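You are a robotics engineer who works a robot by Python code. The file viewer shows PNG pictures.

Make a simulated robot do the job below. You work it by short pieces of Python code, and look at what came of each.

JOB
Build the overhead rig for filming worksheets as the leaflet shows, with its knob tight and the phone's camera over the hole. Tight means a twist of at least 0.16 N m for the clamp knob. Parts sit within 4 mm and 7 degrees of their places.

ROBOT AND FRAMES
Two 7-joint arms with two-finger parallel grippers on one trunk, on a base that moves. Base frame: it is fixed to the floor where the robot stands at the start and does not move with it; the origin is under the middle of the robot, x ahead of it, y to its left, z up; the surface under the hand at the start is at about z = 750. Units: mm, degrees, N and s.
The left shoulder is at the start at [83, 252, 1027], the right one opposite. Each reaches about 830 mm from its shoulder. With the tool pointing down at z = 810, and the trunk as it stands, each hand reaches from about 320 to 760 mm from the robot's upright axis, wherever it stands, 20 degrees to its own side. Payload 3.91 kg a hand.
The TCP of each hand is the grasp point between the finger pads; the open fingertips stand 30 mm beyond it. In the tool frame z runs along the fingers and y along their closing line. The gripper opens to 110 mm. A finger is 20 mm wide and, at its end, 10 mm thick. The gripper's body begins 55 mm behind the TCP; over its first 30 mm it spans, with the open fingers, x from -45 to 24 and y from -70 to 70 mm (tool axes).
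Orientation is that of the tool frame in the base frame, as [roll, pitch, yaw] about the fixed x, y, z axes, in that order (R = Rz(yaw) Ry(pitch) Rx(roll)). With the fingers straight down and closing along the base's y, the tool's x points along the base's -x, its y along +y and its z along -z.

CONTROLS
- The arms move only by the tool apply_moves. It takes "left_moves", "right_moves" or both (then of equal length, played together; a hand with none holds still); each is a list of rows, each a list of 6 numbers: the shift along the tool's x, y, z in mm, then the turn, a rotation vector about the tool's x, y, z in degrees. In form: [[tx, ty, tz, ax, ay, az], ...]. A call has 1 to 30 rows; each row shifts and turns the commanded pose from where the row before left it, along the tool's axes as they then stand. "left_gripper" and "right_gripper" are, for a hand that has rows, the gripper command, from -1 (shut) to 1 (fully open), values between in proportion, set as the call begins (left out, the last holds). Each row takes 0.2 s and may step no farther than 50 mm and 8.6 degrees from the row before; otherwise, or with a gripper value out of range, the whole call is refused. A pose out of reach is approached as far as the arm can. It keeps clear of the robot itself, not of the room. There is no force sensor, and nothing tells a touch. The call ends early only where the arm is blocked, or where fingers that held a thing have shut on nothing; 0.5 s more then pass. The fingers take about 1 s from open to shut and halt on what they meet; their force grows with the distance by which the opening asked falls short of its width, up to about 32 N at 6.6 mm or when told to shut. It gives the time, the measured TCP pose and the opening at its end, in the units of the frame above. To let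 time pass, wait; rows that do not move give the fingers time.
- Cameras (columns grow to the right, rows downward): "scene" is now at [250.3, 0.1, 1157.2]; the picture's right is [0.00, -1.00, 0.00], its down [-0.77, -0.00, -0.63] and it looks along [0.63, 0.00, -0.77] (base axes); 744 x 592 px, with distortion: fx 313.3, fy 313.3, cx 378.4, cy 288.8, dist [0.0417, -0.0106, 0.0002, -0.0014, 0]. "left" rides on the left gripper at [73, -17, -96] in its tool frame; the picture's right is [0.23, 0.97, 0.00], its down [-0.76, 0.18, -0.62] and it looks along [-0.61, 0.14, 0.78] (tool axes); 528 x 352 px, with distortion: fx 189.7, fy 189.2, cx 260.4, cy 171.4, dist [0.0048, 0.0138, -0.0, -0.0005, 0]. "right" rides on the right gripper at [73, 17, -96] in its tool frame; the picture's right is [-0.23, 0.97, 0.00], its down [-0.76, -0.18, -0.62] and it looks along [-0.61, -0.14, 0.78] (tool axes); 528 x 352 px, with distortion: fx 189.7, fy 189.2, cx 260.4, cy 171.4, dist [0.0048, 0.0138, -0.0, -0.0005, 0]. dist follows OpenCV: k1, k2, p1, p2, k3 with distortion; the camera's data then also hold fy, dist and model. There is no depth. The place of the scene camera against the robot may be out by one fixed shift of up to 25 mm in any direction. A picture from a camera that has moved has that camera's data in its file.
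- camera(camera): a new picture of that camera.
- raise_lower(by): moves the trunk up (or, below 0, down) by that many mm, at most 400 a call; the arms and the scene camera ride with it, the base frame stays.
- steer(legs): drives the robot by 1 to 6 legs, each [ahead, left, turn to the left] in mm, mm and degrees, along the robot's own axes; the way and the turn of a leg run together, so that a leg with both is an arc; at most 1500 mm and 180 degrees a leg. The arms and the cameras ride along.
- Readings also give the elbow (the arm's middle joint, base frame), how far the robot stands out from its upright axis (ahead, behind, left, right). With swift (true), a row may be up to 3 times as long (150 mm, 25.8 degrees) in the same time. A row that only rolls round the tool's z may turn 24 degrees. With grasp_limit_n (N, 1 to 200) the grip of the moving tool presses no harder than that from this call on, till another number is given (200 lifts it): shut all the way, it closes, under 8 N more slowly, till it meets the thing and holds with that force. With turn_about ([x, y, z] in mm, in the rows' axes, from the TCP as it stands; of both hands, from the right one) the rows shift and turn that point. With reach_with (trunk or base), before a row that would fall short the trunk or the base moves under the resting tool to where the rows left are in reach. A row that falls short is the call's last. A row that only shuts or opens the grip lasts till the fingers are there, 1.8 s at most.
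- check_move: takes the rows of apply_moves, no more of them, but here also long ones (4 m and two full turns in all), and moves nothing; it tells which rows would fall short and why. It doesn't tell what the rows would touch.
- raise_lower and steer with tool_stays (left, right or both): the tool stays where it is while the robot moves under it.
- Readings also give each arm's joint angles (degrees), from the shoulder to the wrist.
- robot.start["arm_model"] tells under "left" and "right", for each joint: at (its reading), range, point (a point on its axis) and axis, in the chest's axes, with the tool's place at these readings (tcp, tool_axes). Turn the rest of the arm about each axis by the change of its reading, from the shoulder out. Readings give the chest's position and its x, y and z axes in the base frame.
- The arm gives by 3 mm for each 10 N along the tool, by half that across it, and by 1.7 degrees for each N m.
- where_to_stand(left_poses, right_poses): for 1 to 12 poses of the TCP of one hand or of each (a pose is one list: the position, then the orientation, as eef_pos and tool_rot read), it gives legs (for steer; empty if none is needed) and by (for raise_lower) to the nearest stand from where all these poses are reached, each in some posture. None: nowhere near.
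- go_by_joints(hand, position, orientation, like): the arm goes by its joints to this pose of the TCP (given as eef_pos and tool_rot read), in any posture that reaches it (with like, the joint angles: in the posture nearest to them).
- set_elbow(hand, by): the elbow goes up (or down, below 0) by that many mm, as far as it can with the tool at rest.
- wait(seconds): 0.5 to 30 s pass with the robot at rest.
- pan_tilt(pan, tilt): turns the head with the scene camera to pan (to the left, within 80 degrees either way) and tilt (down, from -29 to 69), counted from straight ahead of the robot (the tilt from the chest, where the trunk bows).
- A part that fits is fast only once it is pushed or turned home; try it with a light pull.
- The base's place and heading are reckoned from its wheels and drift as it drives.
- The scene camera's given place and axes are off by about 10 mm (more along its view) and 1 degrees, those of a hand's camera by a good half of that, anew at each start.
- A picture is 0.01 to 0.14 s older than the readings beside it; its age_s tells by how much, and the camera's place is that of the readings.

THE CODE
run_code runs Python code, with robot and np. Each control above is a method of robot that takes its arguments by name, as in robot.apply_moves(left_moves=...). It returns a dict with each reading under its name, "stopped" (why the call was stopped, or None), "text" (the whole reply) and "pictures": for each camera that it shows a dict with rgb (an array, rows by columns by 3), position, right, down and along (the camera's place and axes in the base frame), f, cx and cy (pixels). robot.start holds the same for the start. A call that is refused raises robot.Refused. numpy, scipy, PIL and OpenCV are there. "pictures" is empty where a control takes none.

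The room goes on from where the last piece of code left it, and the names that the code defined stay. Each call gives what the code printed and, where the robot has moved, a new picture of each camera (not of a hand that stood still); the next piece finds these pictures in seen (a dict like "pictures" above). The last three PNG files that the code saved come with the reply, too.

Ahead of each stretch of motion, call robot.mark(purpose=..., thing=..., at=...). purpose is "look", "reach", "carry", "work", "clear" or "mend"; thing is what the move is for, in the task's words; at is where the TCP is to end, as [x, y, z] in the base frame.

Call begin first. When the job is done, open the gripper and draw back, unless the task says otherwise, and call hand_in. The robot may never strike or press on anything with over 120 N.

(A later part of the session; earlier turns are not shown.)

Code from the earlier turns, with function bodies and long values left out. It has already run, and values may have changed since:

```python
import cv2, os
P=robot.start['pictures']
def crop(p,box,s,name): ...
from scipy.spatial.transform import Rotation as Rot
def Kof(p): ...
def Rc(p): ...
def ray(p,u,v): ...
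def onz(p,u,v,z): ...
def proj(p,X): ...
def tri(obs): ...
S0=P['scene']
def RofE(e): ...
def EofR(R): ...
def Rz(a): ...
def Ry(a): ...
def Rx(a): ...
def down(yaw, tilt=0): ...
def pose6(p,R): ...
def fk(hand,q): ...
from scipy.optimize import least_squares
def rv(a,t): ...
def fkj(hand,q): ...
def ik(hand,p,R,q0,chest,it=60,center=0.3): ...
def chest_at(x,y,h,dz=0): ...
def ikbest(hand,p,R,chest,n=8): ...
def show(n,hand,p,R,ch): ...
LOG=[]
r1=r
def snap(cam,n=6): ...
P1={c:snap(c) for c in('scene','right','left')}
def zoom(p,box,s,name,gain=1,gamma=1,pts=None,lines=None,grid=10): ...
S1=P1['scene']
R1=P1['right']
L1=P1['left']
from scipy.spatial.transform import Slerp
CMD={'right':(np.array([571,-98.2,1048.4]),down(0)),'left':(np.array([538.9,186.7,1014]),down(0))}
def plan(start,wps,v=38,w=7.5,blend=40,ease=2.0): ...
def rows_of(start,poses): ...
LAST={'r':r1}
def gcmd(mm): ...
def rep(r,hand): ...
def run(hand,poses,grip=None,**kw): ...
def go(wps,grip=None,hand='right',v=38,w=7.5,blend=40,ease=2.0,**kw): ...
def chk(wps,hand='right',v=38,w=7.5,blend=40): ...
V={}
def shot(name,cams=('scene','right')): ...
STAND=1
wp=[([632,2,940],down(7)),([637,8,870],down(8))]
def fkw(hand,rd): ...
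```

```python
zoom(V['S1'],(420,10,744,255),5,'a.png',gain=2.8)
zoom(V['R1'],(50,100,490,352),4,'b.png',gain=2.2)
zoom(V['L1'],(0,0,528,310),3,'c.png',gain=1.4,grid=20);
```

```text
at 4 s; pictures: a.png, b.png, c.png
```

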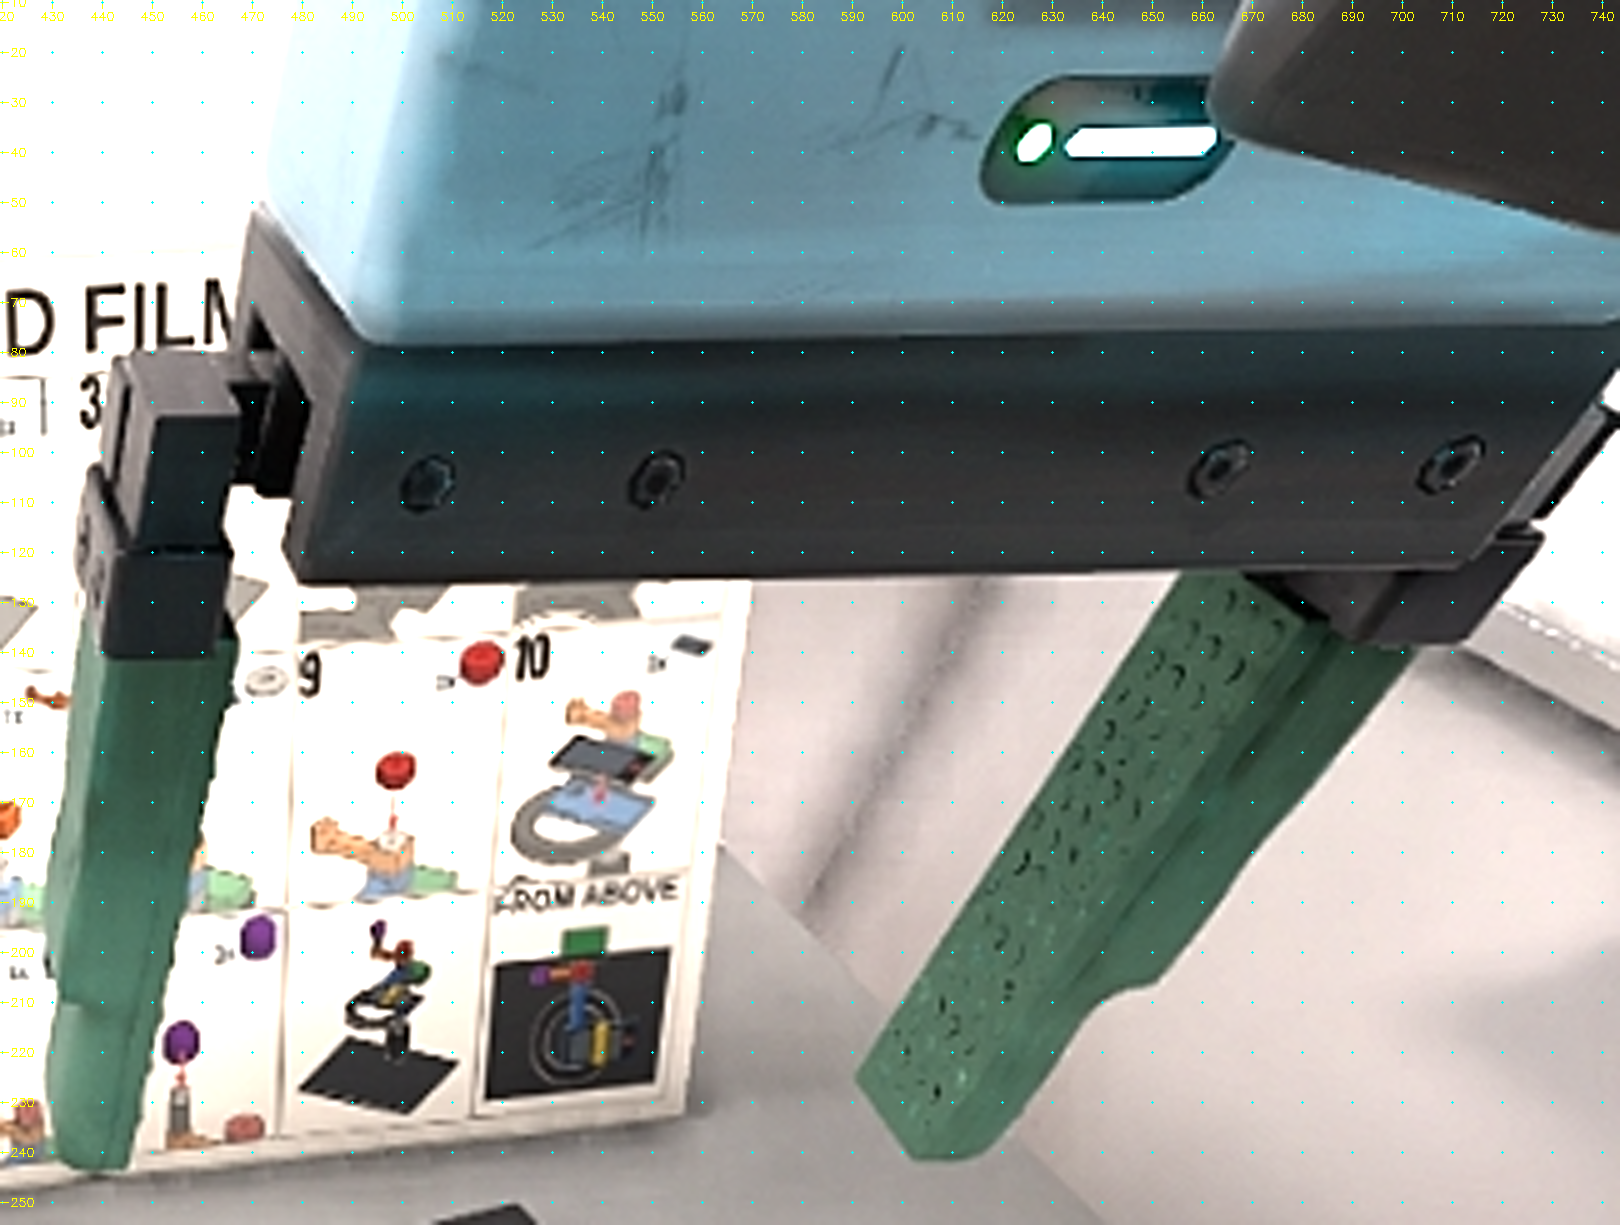

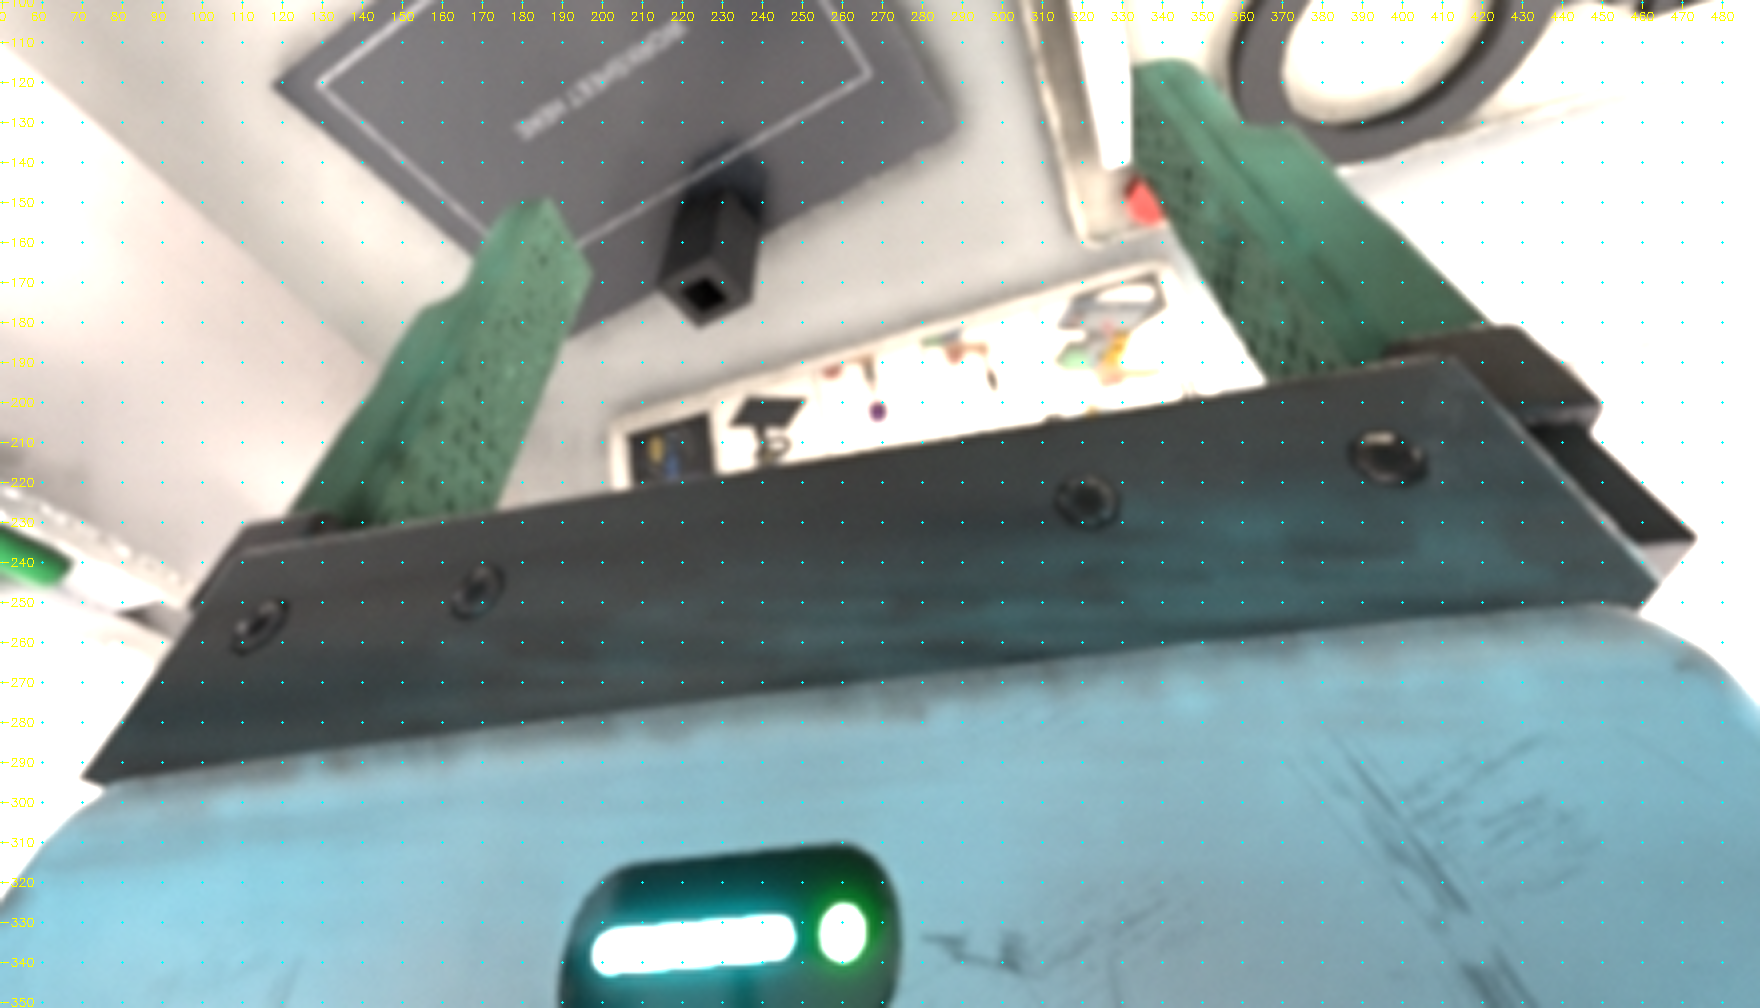

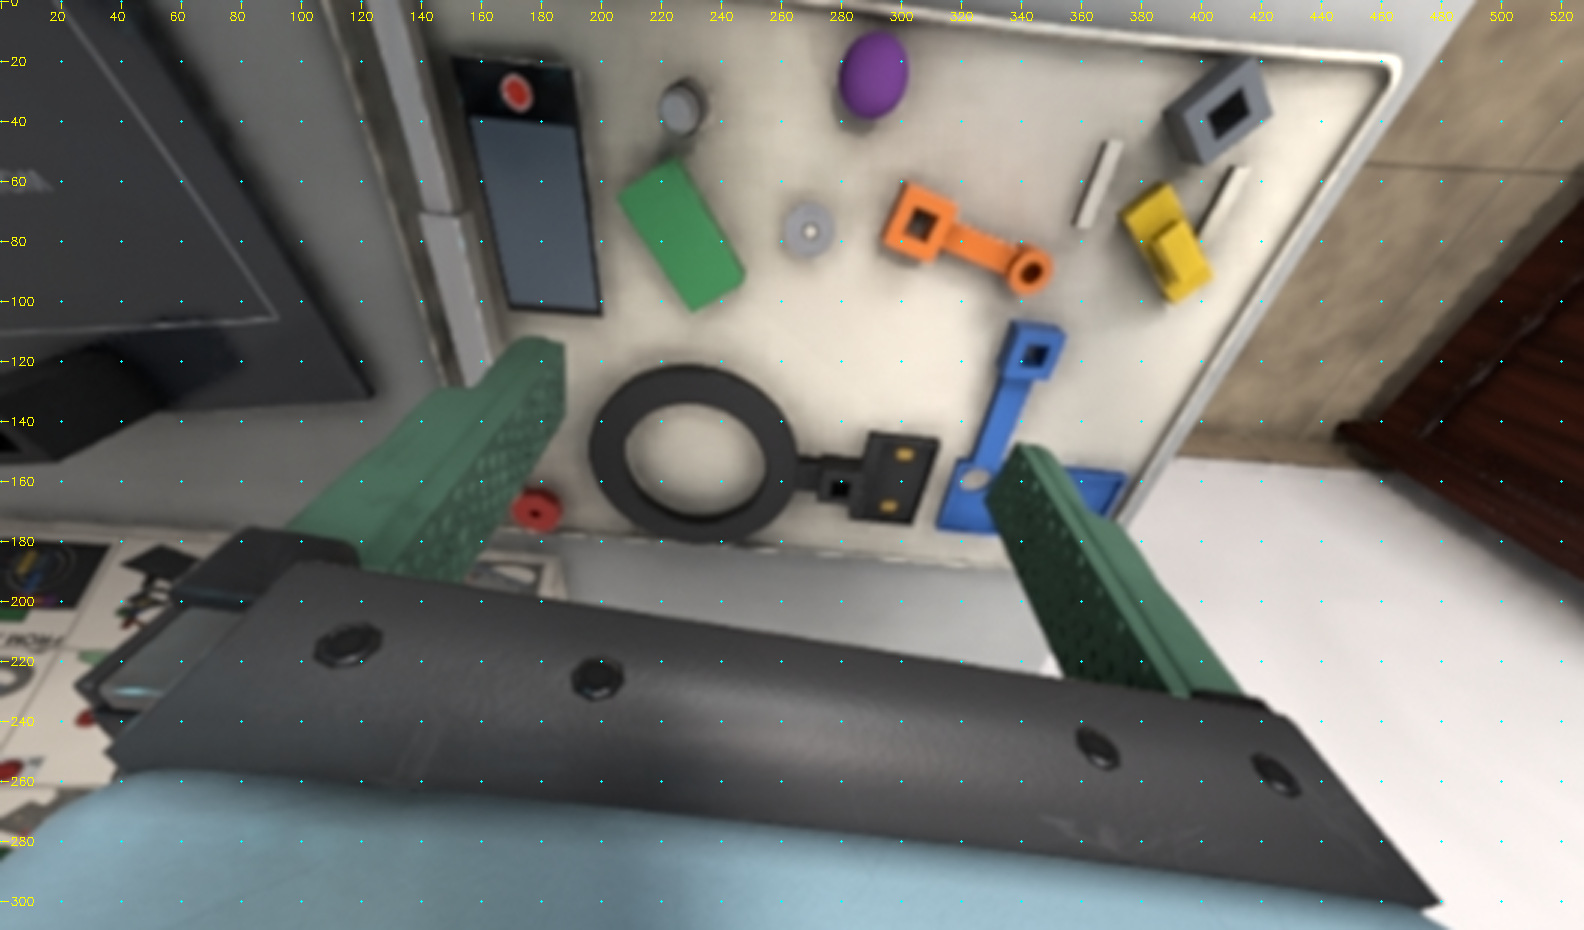

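```python
from scipy.ndimage import map_coordinates, gaussian_filter1d
MOUNT={'right':(np.array([73,17,-96.]),RofE([-38.55,0,103.13])),'left':(np.array([73,-17,-96.]),RofE([-38.55,0,76.87]))}
def toolpose(p):
    t,Rm=MOUNT[p['cam']];R=Rot.from_matrix(Rc(p)).as_matrix()@Rm.T;return p['position']-R@t,R
def rvm(d):
    n=np.linalg.norm(d);return np.eye(3) if n<1e-12 else rv(np.array(d)/n,np.radians(n))
PAR={'c_scene':np.zeros(6),'c_right':np.zeros(6),'c_left':np.zeros(6),'st0':np.zeros(3)}
PRI={'c_scene':(np.zeros(6),np.array([12,12,15,1,1,1.])),'c_right':(np.zeros(6),np.array([5,5,7,.6,.6,.6])),'c_left':(np.zeros(6),np.array([5,5,7,.6,.6,.6])),'st0':(np.zeros(3),np.array([3,3,.3]))}
def standT(s,X):
    d=X.get('st%d'%s)
    if d is None: return np.eye(3),np.zeros(3)
    c=np.array([150.,0,0]);R=Rz(d[2]);return R,c-R@c+[d[0],d[1],0]
def cam(k,X=None,frame='world'):
    X=X or PAR;p=V[k];q={a:p[a] for a in('f','fy','cx','cy','dist','rgb','f32')}
    d=X['c_'+p['cam']]
    if 'Rn' not in p: p['Rn']=Rot.from_matrix(Rc(p)).as_matrix()
    R=p['Rn'];o=p['position']+R@d[:3];R=R@rvm(d[3:])
    if frame=='world':
        A,b=standT(p['stand'],X);o=A@o+b;R=A@R
    else:
        pv=V[frame[0].upper()+k[1:]]
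        if 'tp' not in pv: pv['tp']=toolpose(pv)
        tp,tR=pv['tp'];o=tR.T@(o-tp);R=tR.T@R
    q.update(position=o,right=R[:,0],down=R[:,1],along=R[:,2]);return q
def rectpts(x,y,z,yaw,a,b):
    c,s=np.cos(np.radians(yaw)),np.sin(np.radians(yaw))
    return np.array([[x+c*i*a/2-s*j*b/2,y+s*i*a/2+c*j*b/2,z] for i,j in((1,1),(-1,1),(-1,-1),(1,-1))]) # BL,FL,FR,BR
PAR.update(screw=np.array([24,50,27,-65.]),rail=np.array([24,59,-55.]),tip=np.array([10,30.]),led=np.array([28,5,-95.]),
 rect=np.array([625,-240,760,18.6,150,240.]),sock=np.array([735,-213,815,19,35.]),scr=np.array([565,48,762,9,85,50.]),bat=np.array([550,125,775,35,70,42.]),
 thick=np.array([651,10,772,8.3,160,18.]))
PRI['tip']=(np.array([10,30.]),np.array([1,.5]))
OBS=[] # (view,frame,fn,uv,sigma)
def ob(k,fr,fn,uv,s=.4,name=''): OBS.append((k,fr,fn,np.array(uv,float),s,name))
scw=lambda i,sg:(lambda X:np.array([X['screw'][0],sg*X['screw'][i],X['screw'][3]]))
ral=lambda sg:(lambda X:X['rail']*[1,sg,1])
tipf=lambda sx,y:(lambda X:np.array([sx*X['tip'][0],y,X['tip'][1]]))
for k,fr,L in [('R1','right',[(1,1,396.3,213.9),(2,1,321.3,224.8),(2,-1,168.9,247.3),(1,-1,114.3,255.8)]),('S1','right',[(1,1,505.2,106.3),(2,1,551,105.5),(2,-1,663.3,103.3),(1,-1,710,102.6)]),('S2','right',[(1,1,333,276.7),(2,-1,402,268.7),(1,-1,420.7,267)]),('L1','left',[(1,-1,115.5,214.5),(2,-1,198.7,225.6),(2,1,365.5,249.2),(1,1,425,258.3)])]:
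    for i,sg,u,v in L: ob(k,fr,scw(i,sg),(u,v),.4,'screw')
for k,fr,sg,u,v in [('R1','right',1,412.5,189),('R1','right',-1,110,238.3),('S1','right',1,479.3,126.2),('S1','right',-1,711.7,123.3),('S2','right',1,325.3,282.6),('S2','right',-1,428.4,271),('L1','left',-1,98,187),('L1','left',1,430,239)]: ob(k,fr,ral(sg),(u,v),.8 if k!='S2' else .4,'rail')
for k,fr,sx,y,u,v in [('R1','right',1,-55,186.6,148.7),('R1','right',-1,-55,197.7,167.5),('R1','right',1,55,332.3,116.2),('R2','right',1,-15,235.3,138.7),('R2','right',-1,-15,242.3,157.5),('R2','right',1,15,276.3,128.8),('S1','right',1,-55,602,241.7),('S1','right',-1,-55,590.6,224.8),('S1','right',1,55,445.3,243.3),('S2','right',1,15,364,316.3),('S2','right',1,-15,388.6,313.3),('L1','left',1,-55,187.7,114),('L1','left',-1,-55,188,137.5),('L1','left',1,55,338.7,147),('L1','left',-1,55,327.7,166)]: ob(k,fr,tipf(sx,y),(u,v),.6,'tip')
ob('R1','right',lambda X:X['led'],(260.2,332.6),.4,'led');ob('S1','right',lambda X:X['led'],(626.3,38),.4,'led')
SH={'rect':lambda X:rectpts(*X['rect']),'scr':lambda X:rectpts(*X['scr']),'bat':lambda X:rectpts(*X['bat']),'thick':lambda X:rectpts(*X['thick']),
 'sin':lambda X:rectpts(*X['sock'][:3],X['rect'][3],X['sock'][3],X['sock'][3]),'sout':lambda X:rectpts(*X['sock'][:3],X['rect'][3],X['sock'][4],X['sock'][4])}
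def corners(k,n,L,s=.6):
    for i,uv in enumerate(L):
        if uv: ob(k,'world',(lambda X,i=i,n=n:SH[n](X)[i]),uv,s,n+str(i))
corners('S1','rect',[(447.2,325.3),(502,420.3),(660,363.3),(581.2,286.2)]);corners('R1','rect',[(267,118),(222.7,47),(129.2,120.5)]);corners('R2','rect',[(169.7,137),0,0,(33,197)]);corners('L1','rect',[(91.5,105.5)])
corners('S1','sin',[(510.4,257.5),(518,266.8),(529.7,263.8),(522,254.5)]);corners('R2','sin',[(94.3,229.5),(77.7,220.7),(65,225.3),(82,234)])
corners('S1','sout',[(502,255.4),(515.8,272),(537.7,266.3),(523,250)]);corners('R2','sout',[(107,230.5),(76,214),(52,222.5),(84,238.8)]);corners('R1','sout',[(237.3,174.3),0,(213.5,171.5),(224.3,181.3)])
corners('S1','scr',[(322.3,356.5),(326,422),(366.5,414.7),(357.5,351.3)]);corners('R1','scr',[(361.7,66),(358.5,5),(324.3,21.5),(332.8,79)]);corners('R2','scr',[(334,70.5),0,0,(281.7,86.3)]);corners('L1','scr',[(198.3,102.7),(190.7,41.5),(156.5,38.5),(170,100.5)])
corners('S1','thick',[(360.3,283),(372.8,376.3),(386.6,374.4),(370.7,282.3)]);corners('R1','thick',[0,(322.2,57.3),(310.5,61.7),(325.7,141.2)]);corners('R2','thick',[0,(255.5,38.7),(234,45),(272.3,184.3)])
corners('S1','bat',[(254.5,381.8),(284,420),(307.7,398.8),(279,363.3)]);corners('R1','bat',[(425.8,23.3),0,(377,19),(401.7,48)]);corners('R2','bat',[0,0,0,(407.5,46.3)]);corners('L1','bat',[(248,92),(225,52.3),(205.5,65.5),(230.8,103.7)])
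def wpt(n,L,s=.5):
    if n not in PAR: PAR[n]=tri([(cam(k),u,v) for k,u,v in L])[0]
    for k,u,v in L: ob(k,'world',(lambda X,n=n:X[n]),(u,v),s,n)
wpt('btn',[('S1',347.4,428.3),('L1',171.7,30.4),('S0',353,326),('R0',338,102)])
wpt('g1',[('S1',191.2,303),('R1',481,90.6),('R2',509.8,139.4),('L1',295.9,168.2),('S0',220.7,242.3)])
wpt('g2',[('S1',182.9,327.4),('R1',492,63.7),('L1',301.1,151)])
wpt('pin',[('S1',225.4,408.7),('L1',269.7,76.7),('S0',255.6,312.7),('R0',421,95),('L0',251,151)])
wpt('knob',[('S1',353.8,269.8),('L1',178,170.7),('S0',356.5,217.6),('R0',338,192)])
LOB=[] # line obs: (view,frame,fn->two points, image pts (undistorted normalised), sigma,name)
def undist(p,uv): return cv2.undistortPointsIter(np.array(uv,float).reshape(-1,1,2),Kof(p),np.array(p['dist'],float),None,None,(3,50,1e-9))[:,0]
def resid(X,obs,lob):
    cc={};out=[]
    for k,fr,fn,uv,s,n in obs:
        if (k,fr) not in cc: cc[k,fr]=cam(k,X,fr)
        out.append((proj(cc[k,fr],fn(X))[0]-uv)/s)
    for k,fr,fn,nn,s,n in lob:
        if (k,fr) not in cc: cc[k,fr]=cam(k,X,fr)
        c=cc[k,fr];A=(np.array(fn(X))-c['position'])@Rc(c);l=np.cross(A[0],A[1]);l/=np.hypot(l[0],l[1])
        out.append((nn@l[:2]+l[2])*c['f']/s)
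    return out
def solve(free=None,obs=None,lob=None,verbose=True,thr=2.5):
    obs=OBS if obs is None else obs;lob=LOB if lob is None else lob
    free=free or list(PAR);ix=np.cumsum([0]+[len(PAR[k]) for k in free])
    def un(x):
        X=dict(PAR);X.update({k:x[ix[i]:ix[i+1]] for i,k in enumerate(free)});return X
    def f(x):
        X=un(x);return np.concatenate(resid(X,obs,lob)+[(X[k]-PRI[k][0])/PRI[k][1] for k in free if k in PRI])
    s=least_squares(f,np.concatenate([PAR[k] for k in free]).astype(float),loss='soft_l1',f_scale=1.5,x_scale='jac',max_nfev=25)
    PAR.update(un(s.x));sd=np.sqrt(np.diag(np.linalg.pinv(s.jac.T@s.jac)))
    if verbose:
        print('rms',np.sqrt(np.mean(s.fun**2)).round(2),len(s.fun))
        for i,k in enumerate(free): print(' ',k,np.round(PAR[k],2).tolist(),'+-',np.round(sd[ix[i]:ix[i+1]],2).tolist())
        print('  bad:',[(o[0],o[5],np.round(r*o[4],1).tolist()) for o,r in zip(list(obs)+list(lob),resid(PAR,obs,lob)) if np.abs(r).max()>thr])
solve()
```

```text
rms 1.32 275
  c_scene [-2.67, -2.21, -13.46, 0.47, -0.12, 0.6] +- [0.75, 1.01, 1.02, 0.11, 0.1, 0.09]
  c_right [0.52, -0.62, -0.0, -0.23, 0.19, 0.9] +- [0.2, 0.78, 1.0, 0.1, 0.09, 0.08]
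  c_left [-1.92, 1.03, 5.15, 0.09, -0.21, -0.3] +- [0.2, 0.77, 0.99, 0.09, 0.1, 0.07]
  st0 [1.2, -0.2, -0.05] +- [0.86, 1.38, 0.17]
  screw [24.14, 44.09, 24.18, -62.74] +- [0.34, 0.28, 0.16, 1.21]
  rail [23.02, 53.36, -54.11] +- [0.41, 0.36, 1.23]
  tip [9.41, 31.13] +- [0.19, 1.17]
  led [24.24, 5.64, -85.64] +- [0.84, 0.29, 1.22]
  rect [628.32, -241.36, 761.49, 18.15, 148.67, 246.38] +- [0.89, 1.07, 1.8, 0.16, 0.73, 1.42]
  sock [732.38, -210.7, 828.13, 20.06, 36.91] +- [0.82, 0.78, 1.36, 0.46, 0.5]
  scr [567.92, 52.89, 761.89, 9.29, 90.35, 50.53] +- [0.52, 0.38, 1.7, 0.28, 0.53, 0.53]
  bat [556.17, 131.41, 772.08, 43.23, 67.59, 36.32] +- [0.55, 0.53, 1.65, 0.45, 0.67, 0.51]
  thick [658.32, 15.1, 770.29, 7.61, 165.87, 18.85] +- [1.0, 0.43, 2.12, 0.27, 1.41, 0.63]
  btn [512.13, 43.65, 760.56] +- [0.65, 0.53, 2.05]
  g1 [712.08, 309.65, 756.5] +- [1.18, 1.76, 1.98]
  g2 [664.74, 305.34, 755.9] +- [1.71, 2.71, 3.26]
  pin [536.44, 197.53, 765.92] +- [0.82, 0.84, 2.22]
  knob [775.38, 47.07, 764.85] +- [3.54, 0.92, 3.83]
  bad: [('S1', 'screw', [0.6, -1.0]), ('S2', 'screw', [-3.2, 0.7]), ('S2', 'screw', [-3.0, 0.3]), ('S1', 'rail', [2.8, -2.4]), ('S2', 'rail', [-3.1, 0.2]), ('S1', 'tip', [-1.5, 0.9]), ('S2', 'tip', [-1.8, -1.1]), ('R2', 'bat3', [-0.4, -2.3]), ('L1', 'g2', [1.3, 0.0]), ('L1', 'knob', [1.3, -0.1])]
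at 4 s; pictures: none, as the robot has not moved
```

```python
def truetool(k,X=None):
    X=X or PAR;pv=V[k]
    if 'tp' not in pv: pv['tp']=toolpose(pv)
    tp,tR=pv['tp'];e=X.get(pv.get('e','e_'+k))
    if e is None: return tp,tR
    return tp+e[:3],rvm(e[3:])@tR
def cam(k,X=None,frame='world'):
    X=X or PAR;p=V[k];q={a:p[a] for a in('f','fy','cx','cy','dist','rgb','f32')}
    d=X['c_'+p['cam']]
    if p['cam']=='scene':
        if 'Rn' not in p: p['Rn']=Rot.from_matrix(Rc(p)).as_matrix()
        R=p['Rn'];o=p['position']
    else:
        tp,tR=truetool(k,X);t,Rm=MOUNT[p['cam']];R=tR@Rm;o=tp+tR@t
    o=o+R@d[:3];R=R@rvm(d[3:])
    if frame=='world':
        A,b=standT(p['stand'],X);o=A@o+b;R=A@R
    else:
        tp,tR=truetool(frame[0].upper()+k[1:],X);o=tR.T@(o-tp);R=tR.T@R
    q.update(position=o,right=R[:,0],down=R[:,1],along=R[:,2]);return q
def adde(k,sp=1.2,sr=.25): PAR['e_'+k]=np.zeros(6);PRI['e_'+k]=(np.zeros(6),np.array([sp]*3+[sr]*3))
for k in('R1','R2','L1'): adde(k)
V['R0']['e']='e_R1';V['L0']['e']='e_L1'
def greenmask(k):
    p=V[k]
    if 'gm' not in p:
        im=p['f32'];g=(im[...,1]>1.12*im[...,0]+2)&(im[...,1]>im[...,2]*1.03)&(im[...,1]<1.75*im[...,0]+4)&(im[...,1]<1.35*im[...,2])
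        g=cv2.morphologyEx(g.astype(np.uint8),cv2.MORPH_OPEN,np.ones((4,4)))
        if p['cam']=='right': cv2.fillPoly(g,[np.array([[110,238],[412,189],[466,246],[528,330],[528,352],[30,352],[70,293]])],1)
        if p['cam']=='left': cv2.fillPoly(g,[np.array([[98,187],[430,239],[528,352],[0,352],[0,285]])],1)
        p['gm']=cv2.dilate(g,np.ones((5,5)))
    return p['gm']
def edgepts(k,fr,A,B,mode='edge',rad=2.2,step=2.,margin=2.5,minc=2.,mask=True,rng=(0,1)):
    c=cam(k,PAR,fr);A=np.array(A);B=np.array(B);t=np.linspace(rng[0],rng[1],400);Xs=A+(B-A)*t[:,None]
    Xc=(Xs-c['position'])@Rc(c);ok=(Xc[:,2]>5)&(np.hypot(Xc[:,0],Xc[:,1])<1.7*Xc[:,2])
    if ok.sum()<5: return None
    uv=proj(c,Xs[ok]);s=np.r_[0,np.cumsum(np.linalg.norm(np.diff(uv,axis=0),axis=1))]
    m=min(margin,s[-1]*.3);ss=np.linspace(m,s[-1]-m,max(3,int((s[-1]-2*m)/step)+1))
    Pp=np.stack([np.interp(ss,s,uv[:,0]),np.interp(ss,s,uv[:,1])],1);T=np.gradient(Pp,axis=0);T/=np.linalg.norm(T,axis=1)[:,None];N=np.stack([-T[:,1],T[:,0]],1)
    im=V[k]['f32'];H,W=im.shape[:2];gm=greenmask(k);o=np.arange(-rad-2.5,rad+2.51,.1);out=[]
    if 'sp' not in V[k]:
        from scipy.ndimage import spline_filter
        V[k]['sp']=[spline_filter(im[...,i],3) for i in range(3)]
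    for p,n,tt in zip(Pp,N,T):
        if not(3<p[0]<W-4 and 3<p[1]<H-4) or (mask and gm[int(p[1]+.5),int(p[0]+.5)]): continue
        pr=np.mean([[map_coordinates(V[k]['sp'][i],[p[1]+o*n[1]+j*tt[1],p[0]+o*n[0]+j*tt[0]],order=3,prefilter=False,mode='nearest') for i in range(3)] for j in(-.7,0,.7)],0)
        if mode=='ridge': g=-gaussian_filter1d(pr.mean(0)-pr.mean(),7,order=2,mode='nearest')*100
        else: g=np.linalg.norm(gaussian_filter1d(pr,5,axis=1,order=1,mode='nearest'),axis=0)*10/1.73
        w=np.abs(o)<=rad;gi=np.where(w,g,-1);i=gi.argmax()
        if abs(o[i])>rad-.15 or g[i]<minc: continue
        out.append(p+n*o[i])
    return np.array(out) if len(out)>=2 else None
def addline(k,fr,fn,name,s=.2,store=None,**kw):
    A,B=fn(PAR);e=edgepts(k,fr,A,B,**kw)
    if e is None: return
    nn=undist(V[k],e);f=V[k]['f'];keep=np.ones(len(nn),bool)
    for it in range(4):
        m=nn[keep].mean(0);d=np.linalg.svd(nn[keep]-m)[2];r=(nn-m)@d[1]*f
        k2=np.abs(r)<max(.25,2*np.std(r[keep]))
        if k2.sum()>=2: keep=k2
    if np.std(r[keep])>.55: return
    t=(nn[keep]-m)@d[0];sd=t.std()
    (LOB if store is None else store).append((k,fr,fn,np.array([m-sd*d[0],m+sd*d[0]]),s*(1+2/keep.sum()),name))
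def addpoly(k,n,edges=None,fr='world',**kw):
    N=len(SH[n](PAR))
    for i in (range(N) if edges is None else edges): addline(k,fr,(lambda X,i=i,n=n,N=N:SH[n](X)[[i,(i+1)%N]]),n+'_e%d'%i,**kw)
solve(verbose=False)
LOB.clear()
for k in('S0','S1','R0','R1','R2','L0','L1'):
    addpoly(k,'rect',mode='ridge',s=.12)
    if k not in('L0','R0'): addpoly(k,'scr',rad=1.3,s=.3)
    addpoly(k,'bat',mask=False,s=.35,rad=1.5) if k in('S0','S1','R1','R2','L1') else None
for k in('S0','S1','R1','R2'):
    addpoly(k,'sin',rad=1.5,minc=1);addpoly(k,'sout',rad=1.5,s=.3,minc=1);addpoly(k,'thick',s=.3,rad=1.6)
OBS[:]=[o for o in OBS if o[5][:-1] not in SH]
solve()
def overlay(k,names,box,s,fn,fr='world',**kw):
    c=cam(k,PAR,fr);L=[]
    for n in names:
        Q=SH[n](PAR) if isinstance(n,str) else np.array(n);Q=np.vstack([Q,Q[:1]]);Q=np.vstack([np.linspace(a,b,8) for a,b in zip(Q[:-1],Q[1:])]);Xc=(Q-c['position'])@Rc(c);Q=Q[(Xc[:,2]>5)&(np.hypot(Xc[:,0],Xc[:,1])<2*Xc[:,2])]
        if len(Q): L.append(proj(c,Q))
    return zoom(c,box,s,fn,lines=L,**kw)
overlay('R2',list(SH),(0,0,528,260),3,'a.png',gain=1.5,grid=0);
```

```text
rms 0.64 377
  c_scene [-6.51, 1.71, -12.66, 1.24, 0.38, 0.44] +- [1.12, 0.94, 1.19, 0.06, 0.14, 0.14]
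  c_right [1.57, -0.47, -0.21, -0.61, -0.11, 0.86] +- [0.27, 0.53, 0.55, 0.17, 0.12, 0.08]
  c_left [-2.55, 1.49, 4.84, -0.03, -0.17, -0.3] +- [0.24, 0.52, 0.54, 0.18, 0.13, 0.09]
  st0 [0.46, -0.41, -0.02] +- [0.59, 0.64, 0.06]
  screw [22.56, 45.33, 24.88, -62.56] +- [0.39, 0.2, 0.13, 0.58]
  rail [21.45, 54.72, -53.73] +- [0.44, 0.28, 0.61]
  tip [9.26, 29.99] +- [0.16, 0.5]
  led [23.76, 6.5, -86.27] +- [0.69, 0.24, 0.6]
  rect [630.41, -242.53, 763.34, 17.93, 147.7, 249.59] +- [1.17, 1.52, 1.43, 0.17, 0.58, 1.13]
  sock [731.63, -209.75, 832.62, 19.34, 37.03] +- [1.36, 1.43, 1.27, 0.26, 0.34]
  scr [569.81, 52.3, 762.77, 9.18, 90.29, 51.03] +- [0.88, 0.93, 1.45, 0.29, 0.42, 0.29]
  bat [558.06, 130.61, 773.36, 42.57, 68.5, 36.56] +- [0.93, 0.98, 1.47, 0.45, 0.42, 0.36]
  thick [660.7, 14.63, 771.39, 7.6, 168.93, 19.84] +- [1.09, 0.97, 1.5, 0.23, 0.9, 0.25]
  btn [513.92, 43.21, 761.97] +- [0.96, 1.01, 1.91]
  g1 [713.98, 308.03, 757.47] +- [1.64, 1.81, 1.9]
  g2 [666.52, 302.55, 757.73] +- [1.75, 2.08, 2.51]
  pin [538.7, 196.78, 765.61] +- [1.2, 1.24, 2.2]
  knob [773.38, 45.97, 771.35] +- [2.58, 1.2, 2.51]
  e_R1 [-0.28, 0.92, -1.11, 0.15, -0.17, 0.11] +- [0.85, 0.96, 0.93, 0.13, 0.16, 0.16]
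  e_R2 [-0.56, -1.09, 0.14, 0.03, -0.07, 0.14] +- [0.82, 0.89, 0.89, 0.11, 0.17, 0.16]
  e_L1 [0.99, 0.07, 0.83, -0.04, 0.12, -0.01] +- [0.96, 0.96, 0.99, 0.15, 0.19, 0.17]
  bad: [('S0', 'rect_e1', [0.4, 0.3])]
at 4 s; pictures: a.png
```

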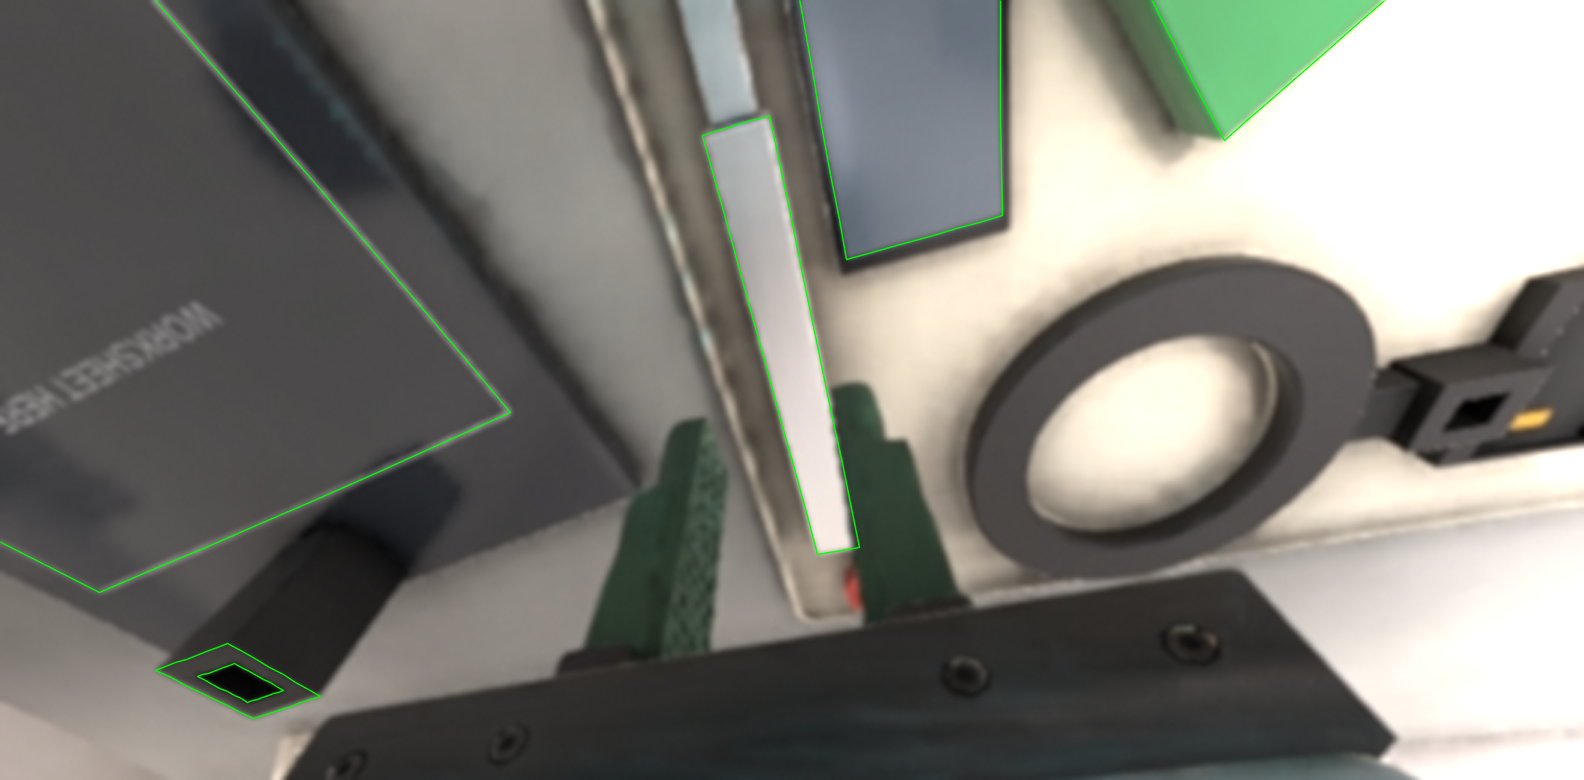

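```python
ax=Rz(7.6);g=np.array([660.7,14.63,0])+ax@[84.5-105,0,0]
for z in(758,762):
    print([ (ax.T@(onz(cam(k),u,v,z)-g)) for k,u,v in [('S1',390,322),('R2',228.5,92)]])
g=g-[.5,.5,0]
robot.mark(purpose="reach",thing="post",at=[float(g[0]),float(g[1]),785])
r=go([(g+[0,0,806],down(7.6))],v=30)
shot('3')
zoom(V['S3'],(325,45,585,260),6,'a.png',gain=1.5,grid=0)
overlay('R3',list(SH),(0,0,528,352),3,'b.png',gain=1.5,grid=0);
```

```text
[array([ 28.5, -30. , 758. ]), array([-24.8, -30.3, 758. ])]
[array([ 25.8, -29.5, 762. ]), array([-25.8, -29.4, 762. ])]
t 5.0 stop None | cmd [639.9  11.4 806. ] meas-cmd [0.3 0.1 0.7] rot [-0.11, 0.09, 0.2] gap 30.1 
   q [124.8, 11.0, -96.2, 92.5, -89.6, 84.1, -106.4] elbow [567.7, -283.3, 1028.0] chest [217.1, -0.3, 1041.2]
at 5 s; pictures: scene, right, a.png, b.png
```

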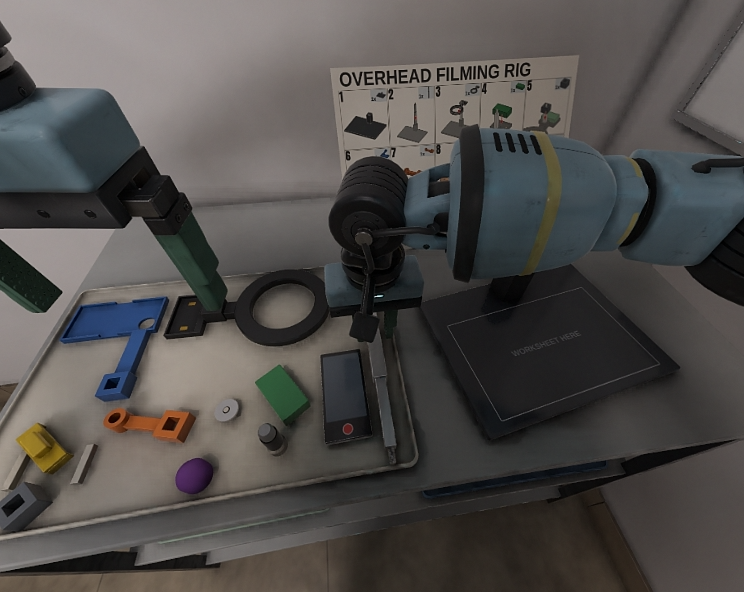

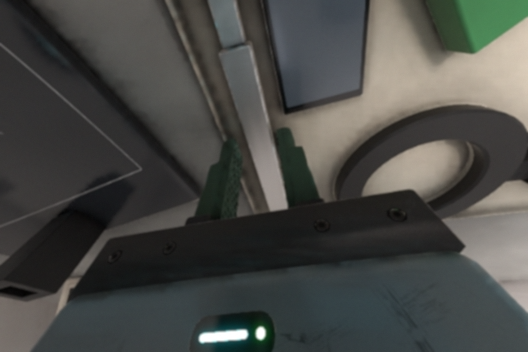

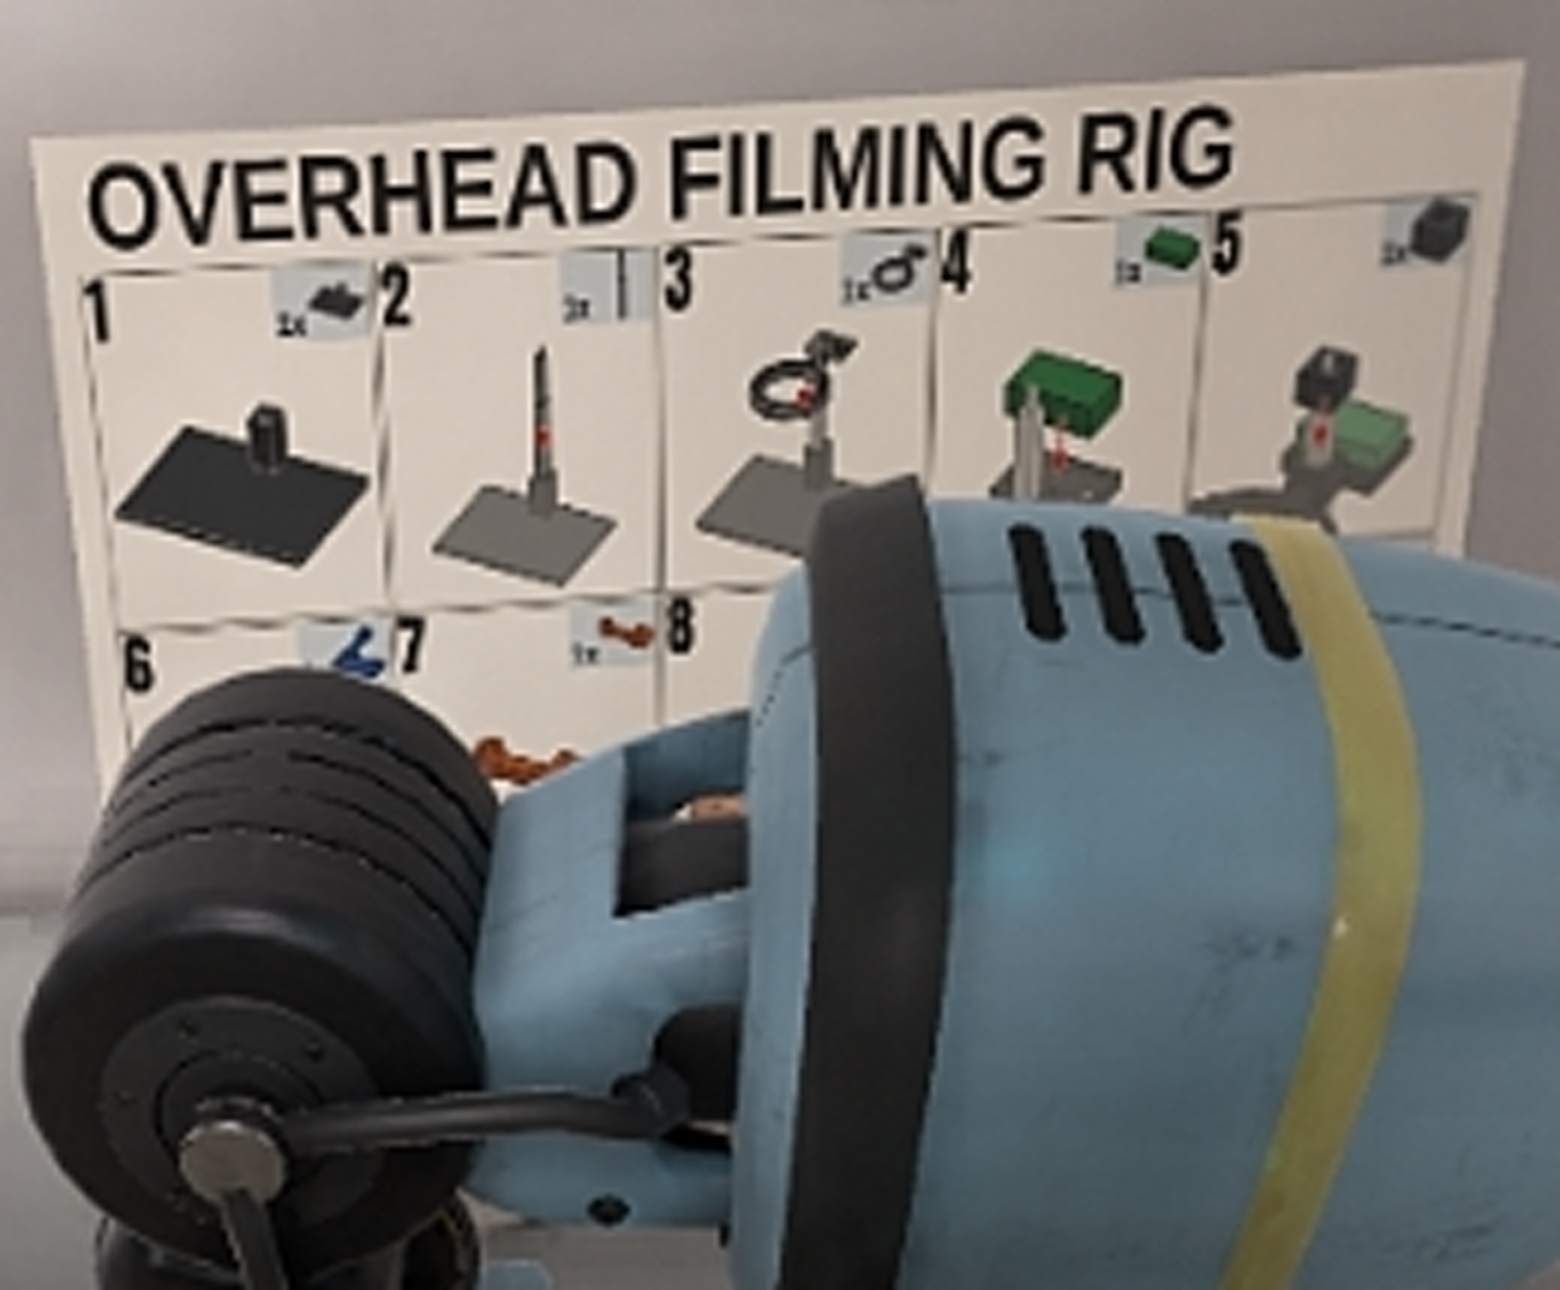

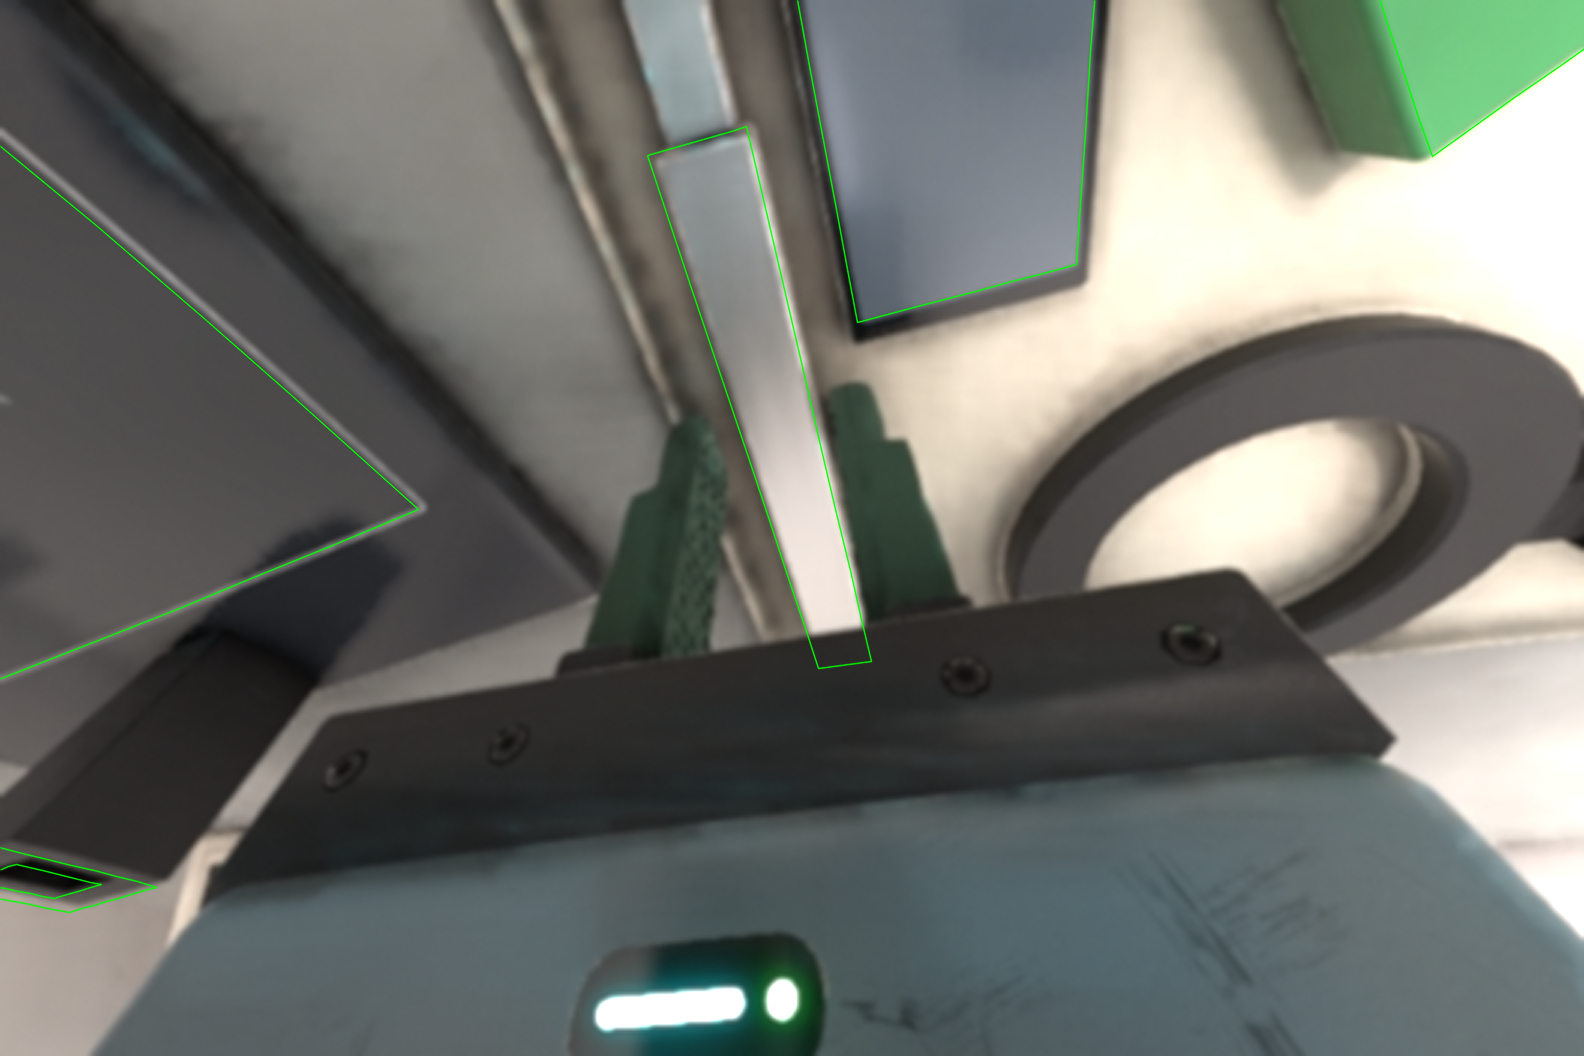

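```python
adde('R3')
n0=len(OBS)
corners('R3','rect',[(141.3,168.8)]);corners('R3','scr',[(358.7,87.7),0,0,(285.8,107)]);corners('R3','bat',[0,0,0,(476.5,52.7)]);corners('R3','sin',[(33,294.5)])
solve(['e_R3'],OBS[n0:],[],False);del OBS[n0:]
k='R3';addpoly(k,'rect',mode='ridge',s=.12,rad=3);addpoly(k,'scr',rad=1.5,s=.3);addpoly(k,'bat',mask=False,s=.35);addpoly(k,'sin',rad=1.5,minc=1,s=.3);addpoly(k,'sout',rad=1.5,s=.3,minc=1);addpoly(k,'thick',s=.3,rad=1.8)
PAR['thin']=np.array([533,-2.5,769,7.6,86,15.]);SH['thin']=lambda X:rectpts(*X['thin'])
for k in('S0','S1','R1','R2','R3'): addpoly(k,'thin',[0,1,2],s=.3,rad=1.6)
PRI['thin']=(PAR['thin'].copy(),np.array([5,5,5,2,2,3.]))
solve()
def intool(k,X): 
    p,R=truetool(k);return (np.array(X)-p)@R
for k in('R1','R2','R3'): print(k,'true-cmd',truetool(k)[0]-V[k]['cmd']['right'][0],'camread-cmd',V[k]['tp'][0]-V[k]['cmd']['right'][0])
print(intool('R3',SH['thick'](PAR)))
overlay('R3',list(SH),(160,0,380,220),6,'b.png',gain=1.5);
```

```text
rms 0.71 439
  c_scene [-6.4, 2.16, -12.49, 1.28, 0.31, 0.49] +- [1.03, 0.86, 1.21, 0.06, 0.13, 0.13]
  c_right [1.5, -0.33, -0.29, -0.56, -0.07, 0.84] +- [0.26, 0.54, 0.55, 0.17, 0.12, 0.08]
  c_left [-2.56, 1.59, 4.78, -0.01, -0.16, -0.3] +- [0.24, 0.52, 0.53, 0.18, 0.13, 0.09]
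  st0 [0.3, -0.44, -0.01] +- [0.56, 0.61, 0.05]
  screw [22.55, 45.31, 24.86, -62.66] +- [0.39, 0.2, 0.12, 0.58]
  rail [21.42, 54.72, -53.82] +- [0.44, 0.28, 0.61]
  tip [9.27, 29.99] +- [0.16, 0.49]
  led [23.69, 6.45, -86.36] +- [0.7, 0.24, 0.6]
  rect [630.59, -241.99, 762.6, 17.91, 147.87, 249.46] +- [1.01, 1.3, 1.2, 0.15, 0.54, 1.06]
  sock [731.23, -209.19, 832.42, 19.22, 36.68] +- [1.17, 1.22, 1.07, 0.26, 0.33]
  scr [570.06, 52.89, 762.34, 9.17, 90.49, 51.21] +- [0.74, 0.74, 1.22, 0.24, 0.39, 0.25]
  bat [558.26, 131.3, 772.88, 42.51, 68.59, 36.59] +- [0.8, 0.83, 1.22, 0.39, 0.39, 0.34]
  thick [661.01, 15.25, 770.97, 7.69, 169.23, 20.11] +- [0.92, 0.76, 1.27, 0.2, 0.86, 0.2]
  btn [514.08, 43.81, 761.43] +- [0.86, 0.85, 1.76]
  g1 [714.29, 308.81, 757.66] +- [1.49, 1.68, 1.68]
  g2 [666.82, 303.37, 757.69] +- [1.61, 1.98, 2.33]
  pin [538.89, 197.52, 765.28] +- [1.11, 1.13, 2.05]
  knob [773.67, 46.59, 771.08] +- [2.48, 1.03, 2.38]
  e_R1 [-0.33, 0.93, -1.65, 0.21, -0.26, 0.06] +- [0.75, 0.84, 0.92, 0.12, 0.17, 0.13]
  e_R2 [-0.53, -0.77, -0.15, 0.11, -0.24, 0.08] +- [0.67, 0.7, 0.74, 0.11, 0.17, 0.13]
  e_L1 [1.02, 0.34, 0.79, 0.04, 0.07, -0.01] +- [0.89, 0.91, 0.97, 0.15, 0.19, 0.17]
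  e_R3 [-0.09, -0.57, 0.68, 0.09, 0.4, 0.12] +- [0.69, 0.73, 0.8, 0.13, 0.2, 0.13]
  thin [534.68, -1.97, 768.36, 7.82, 85.86, 14.24] +- [1.47, 0.79, 1.49, 0.3, 1.97, 0.19]
  bad: [('S0', 'rect_e1', [0.4, 0.3]), ('R3', 'rect_e0', [0.4, -0.1]), ('R3', 'sout_e3', [-1.0, -0.8])]
R1 true-cmd [-0.9  0.9 -1.1] camread-cmd [-0.5 -0.   0.5]
R2 true-cmd [0.  0.9 0.5] camread-cmd [0.6 1.6 0.7]
R3 true-cmd [ 0.3 -0.1 -0.2] camread-cmd [ 0.4  0.4 -0.9]
[[-106.1   10.6   33.8]
 [  63.1   11.5   35.4]
 [  63.2   -8.6   35.4]
 [-106.    -9.5   33.8]]
at 5 s; pictures: b.png
```

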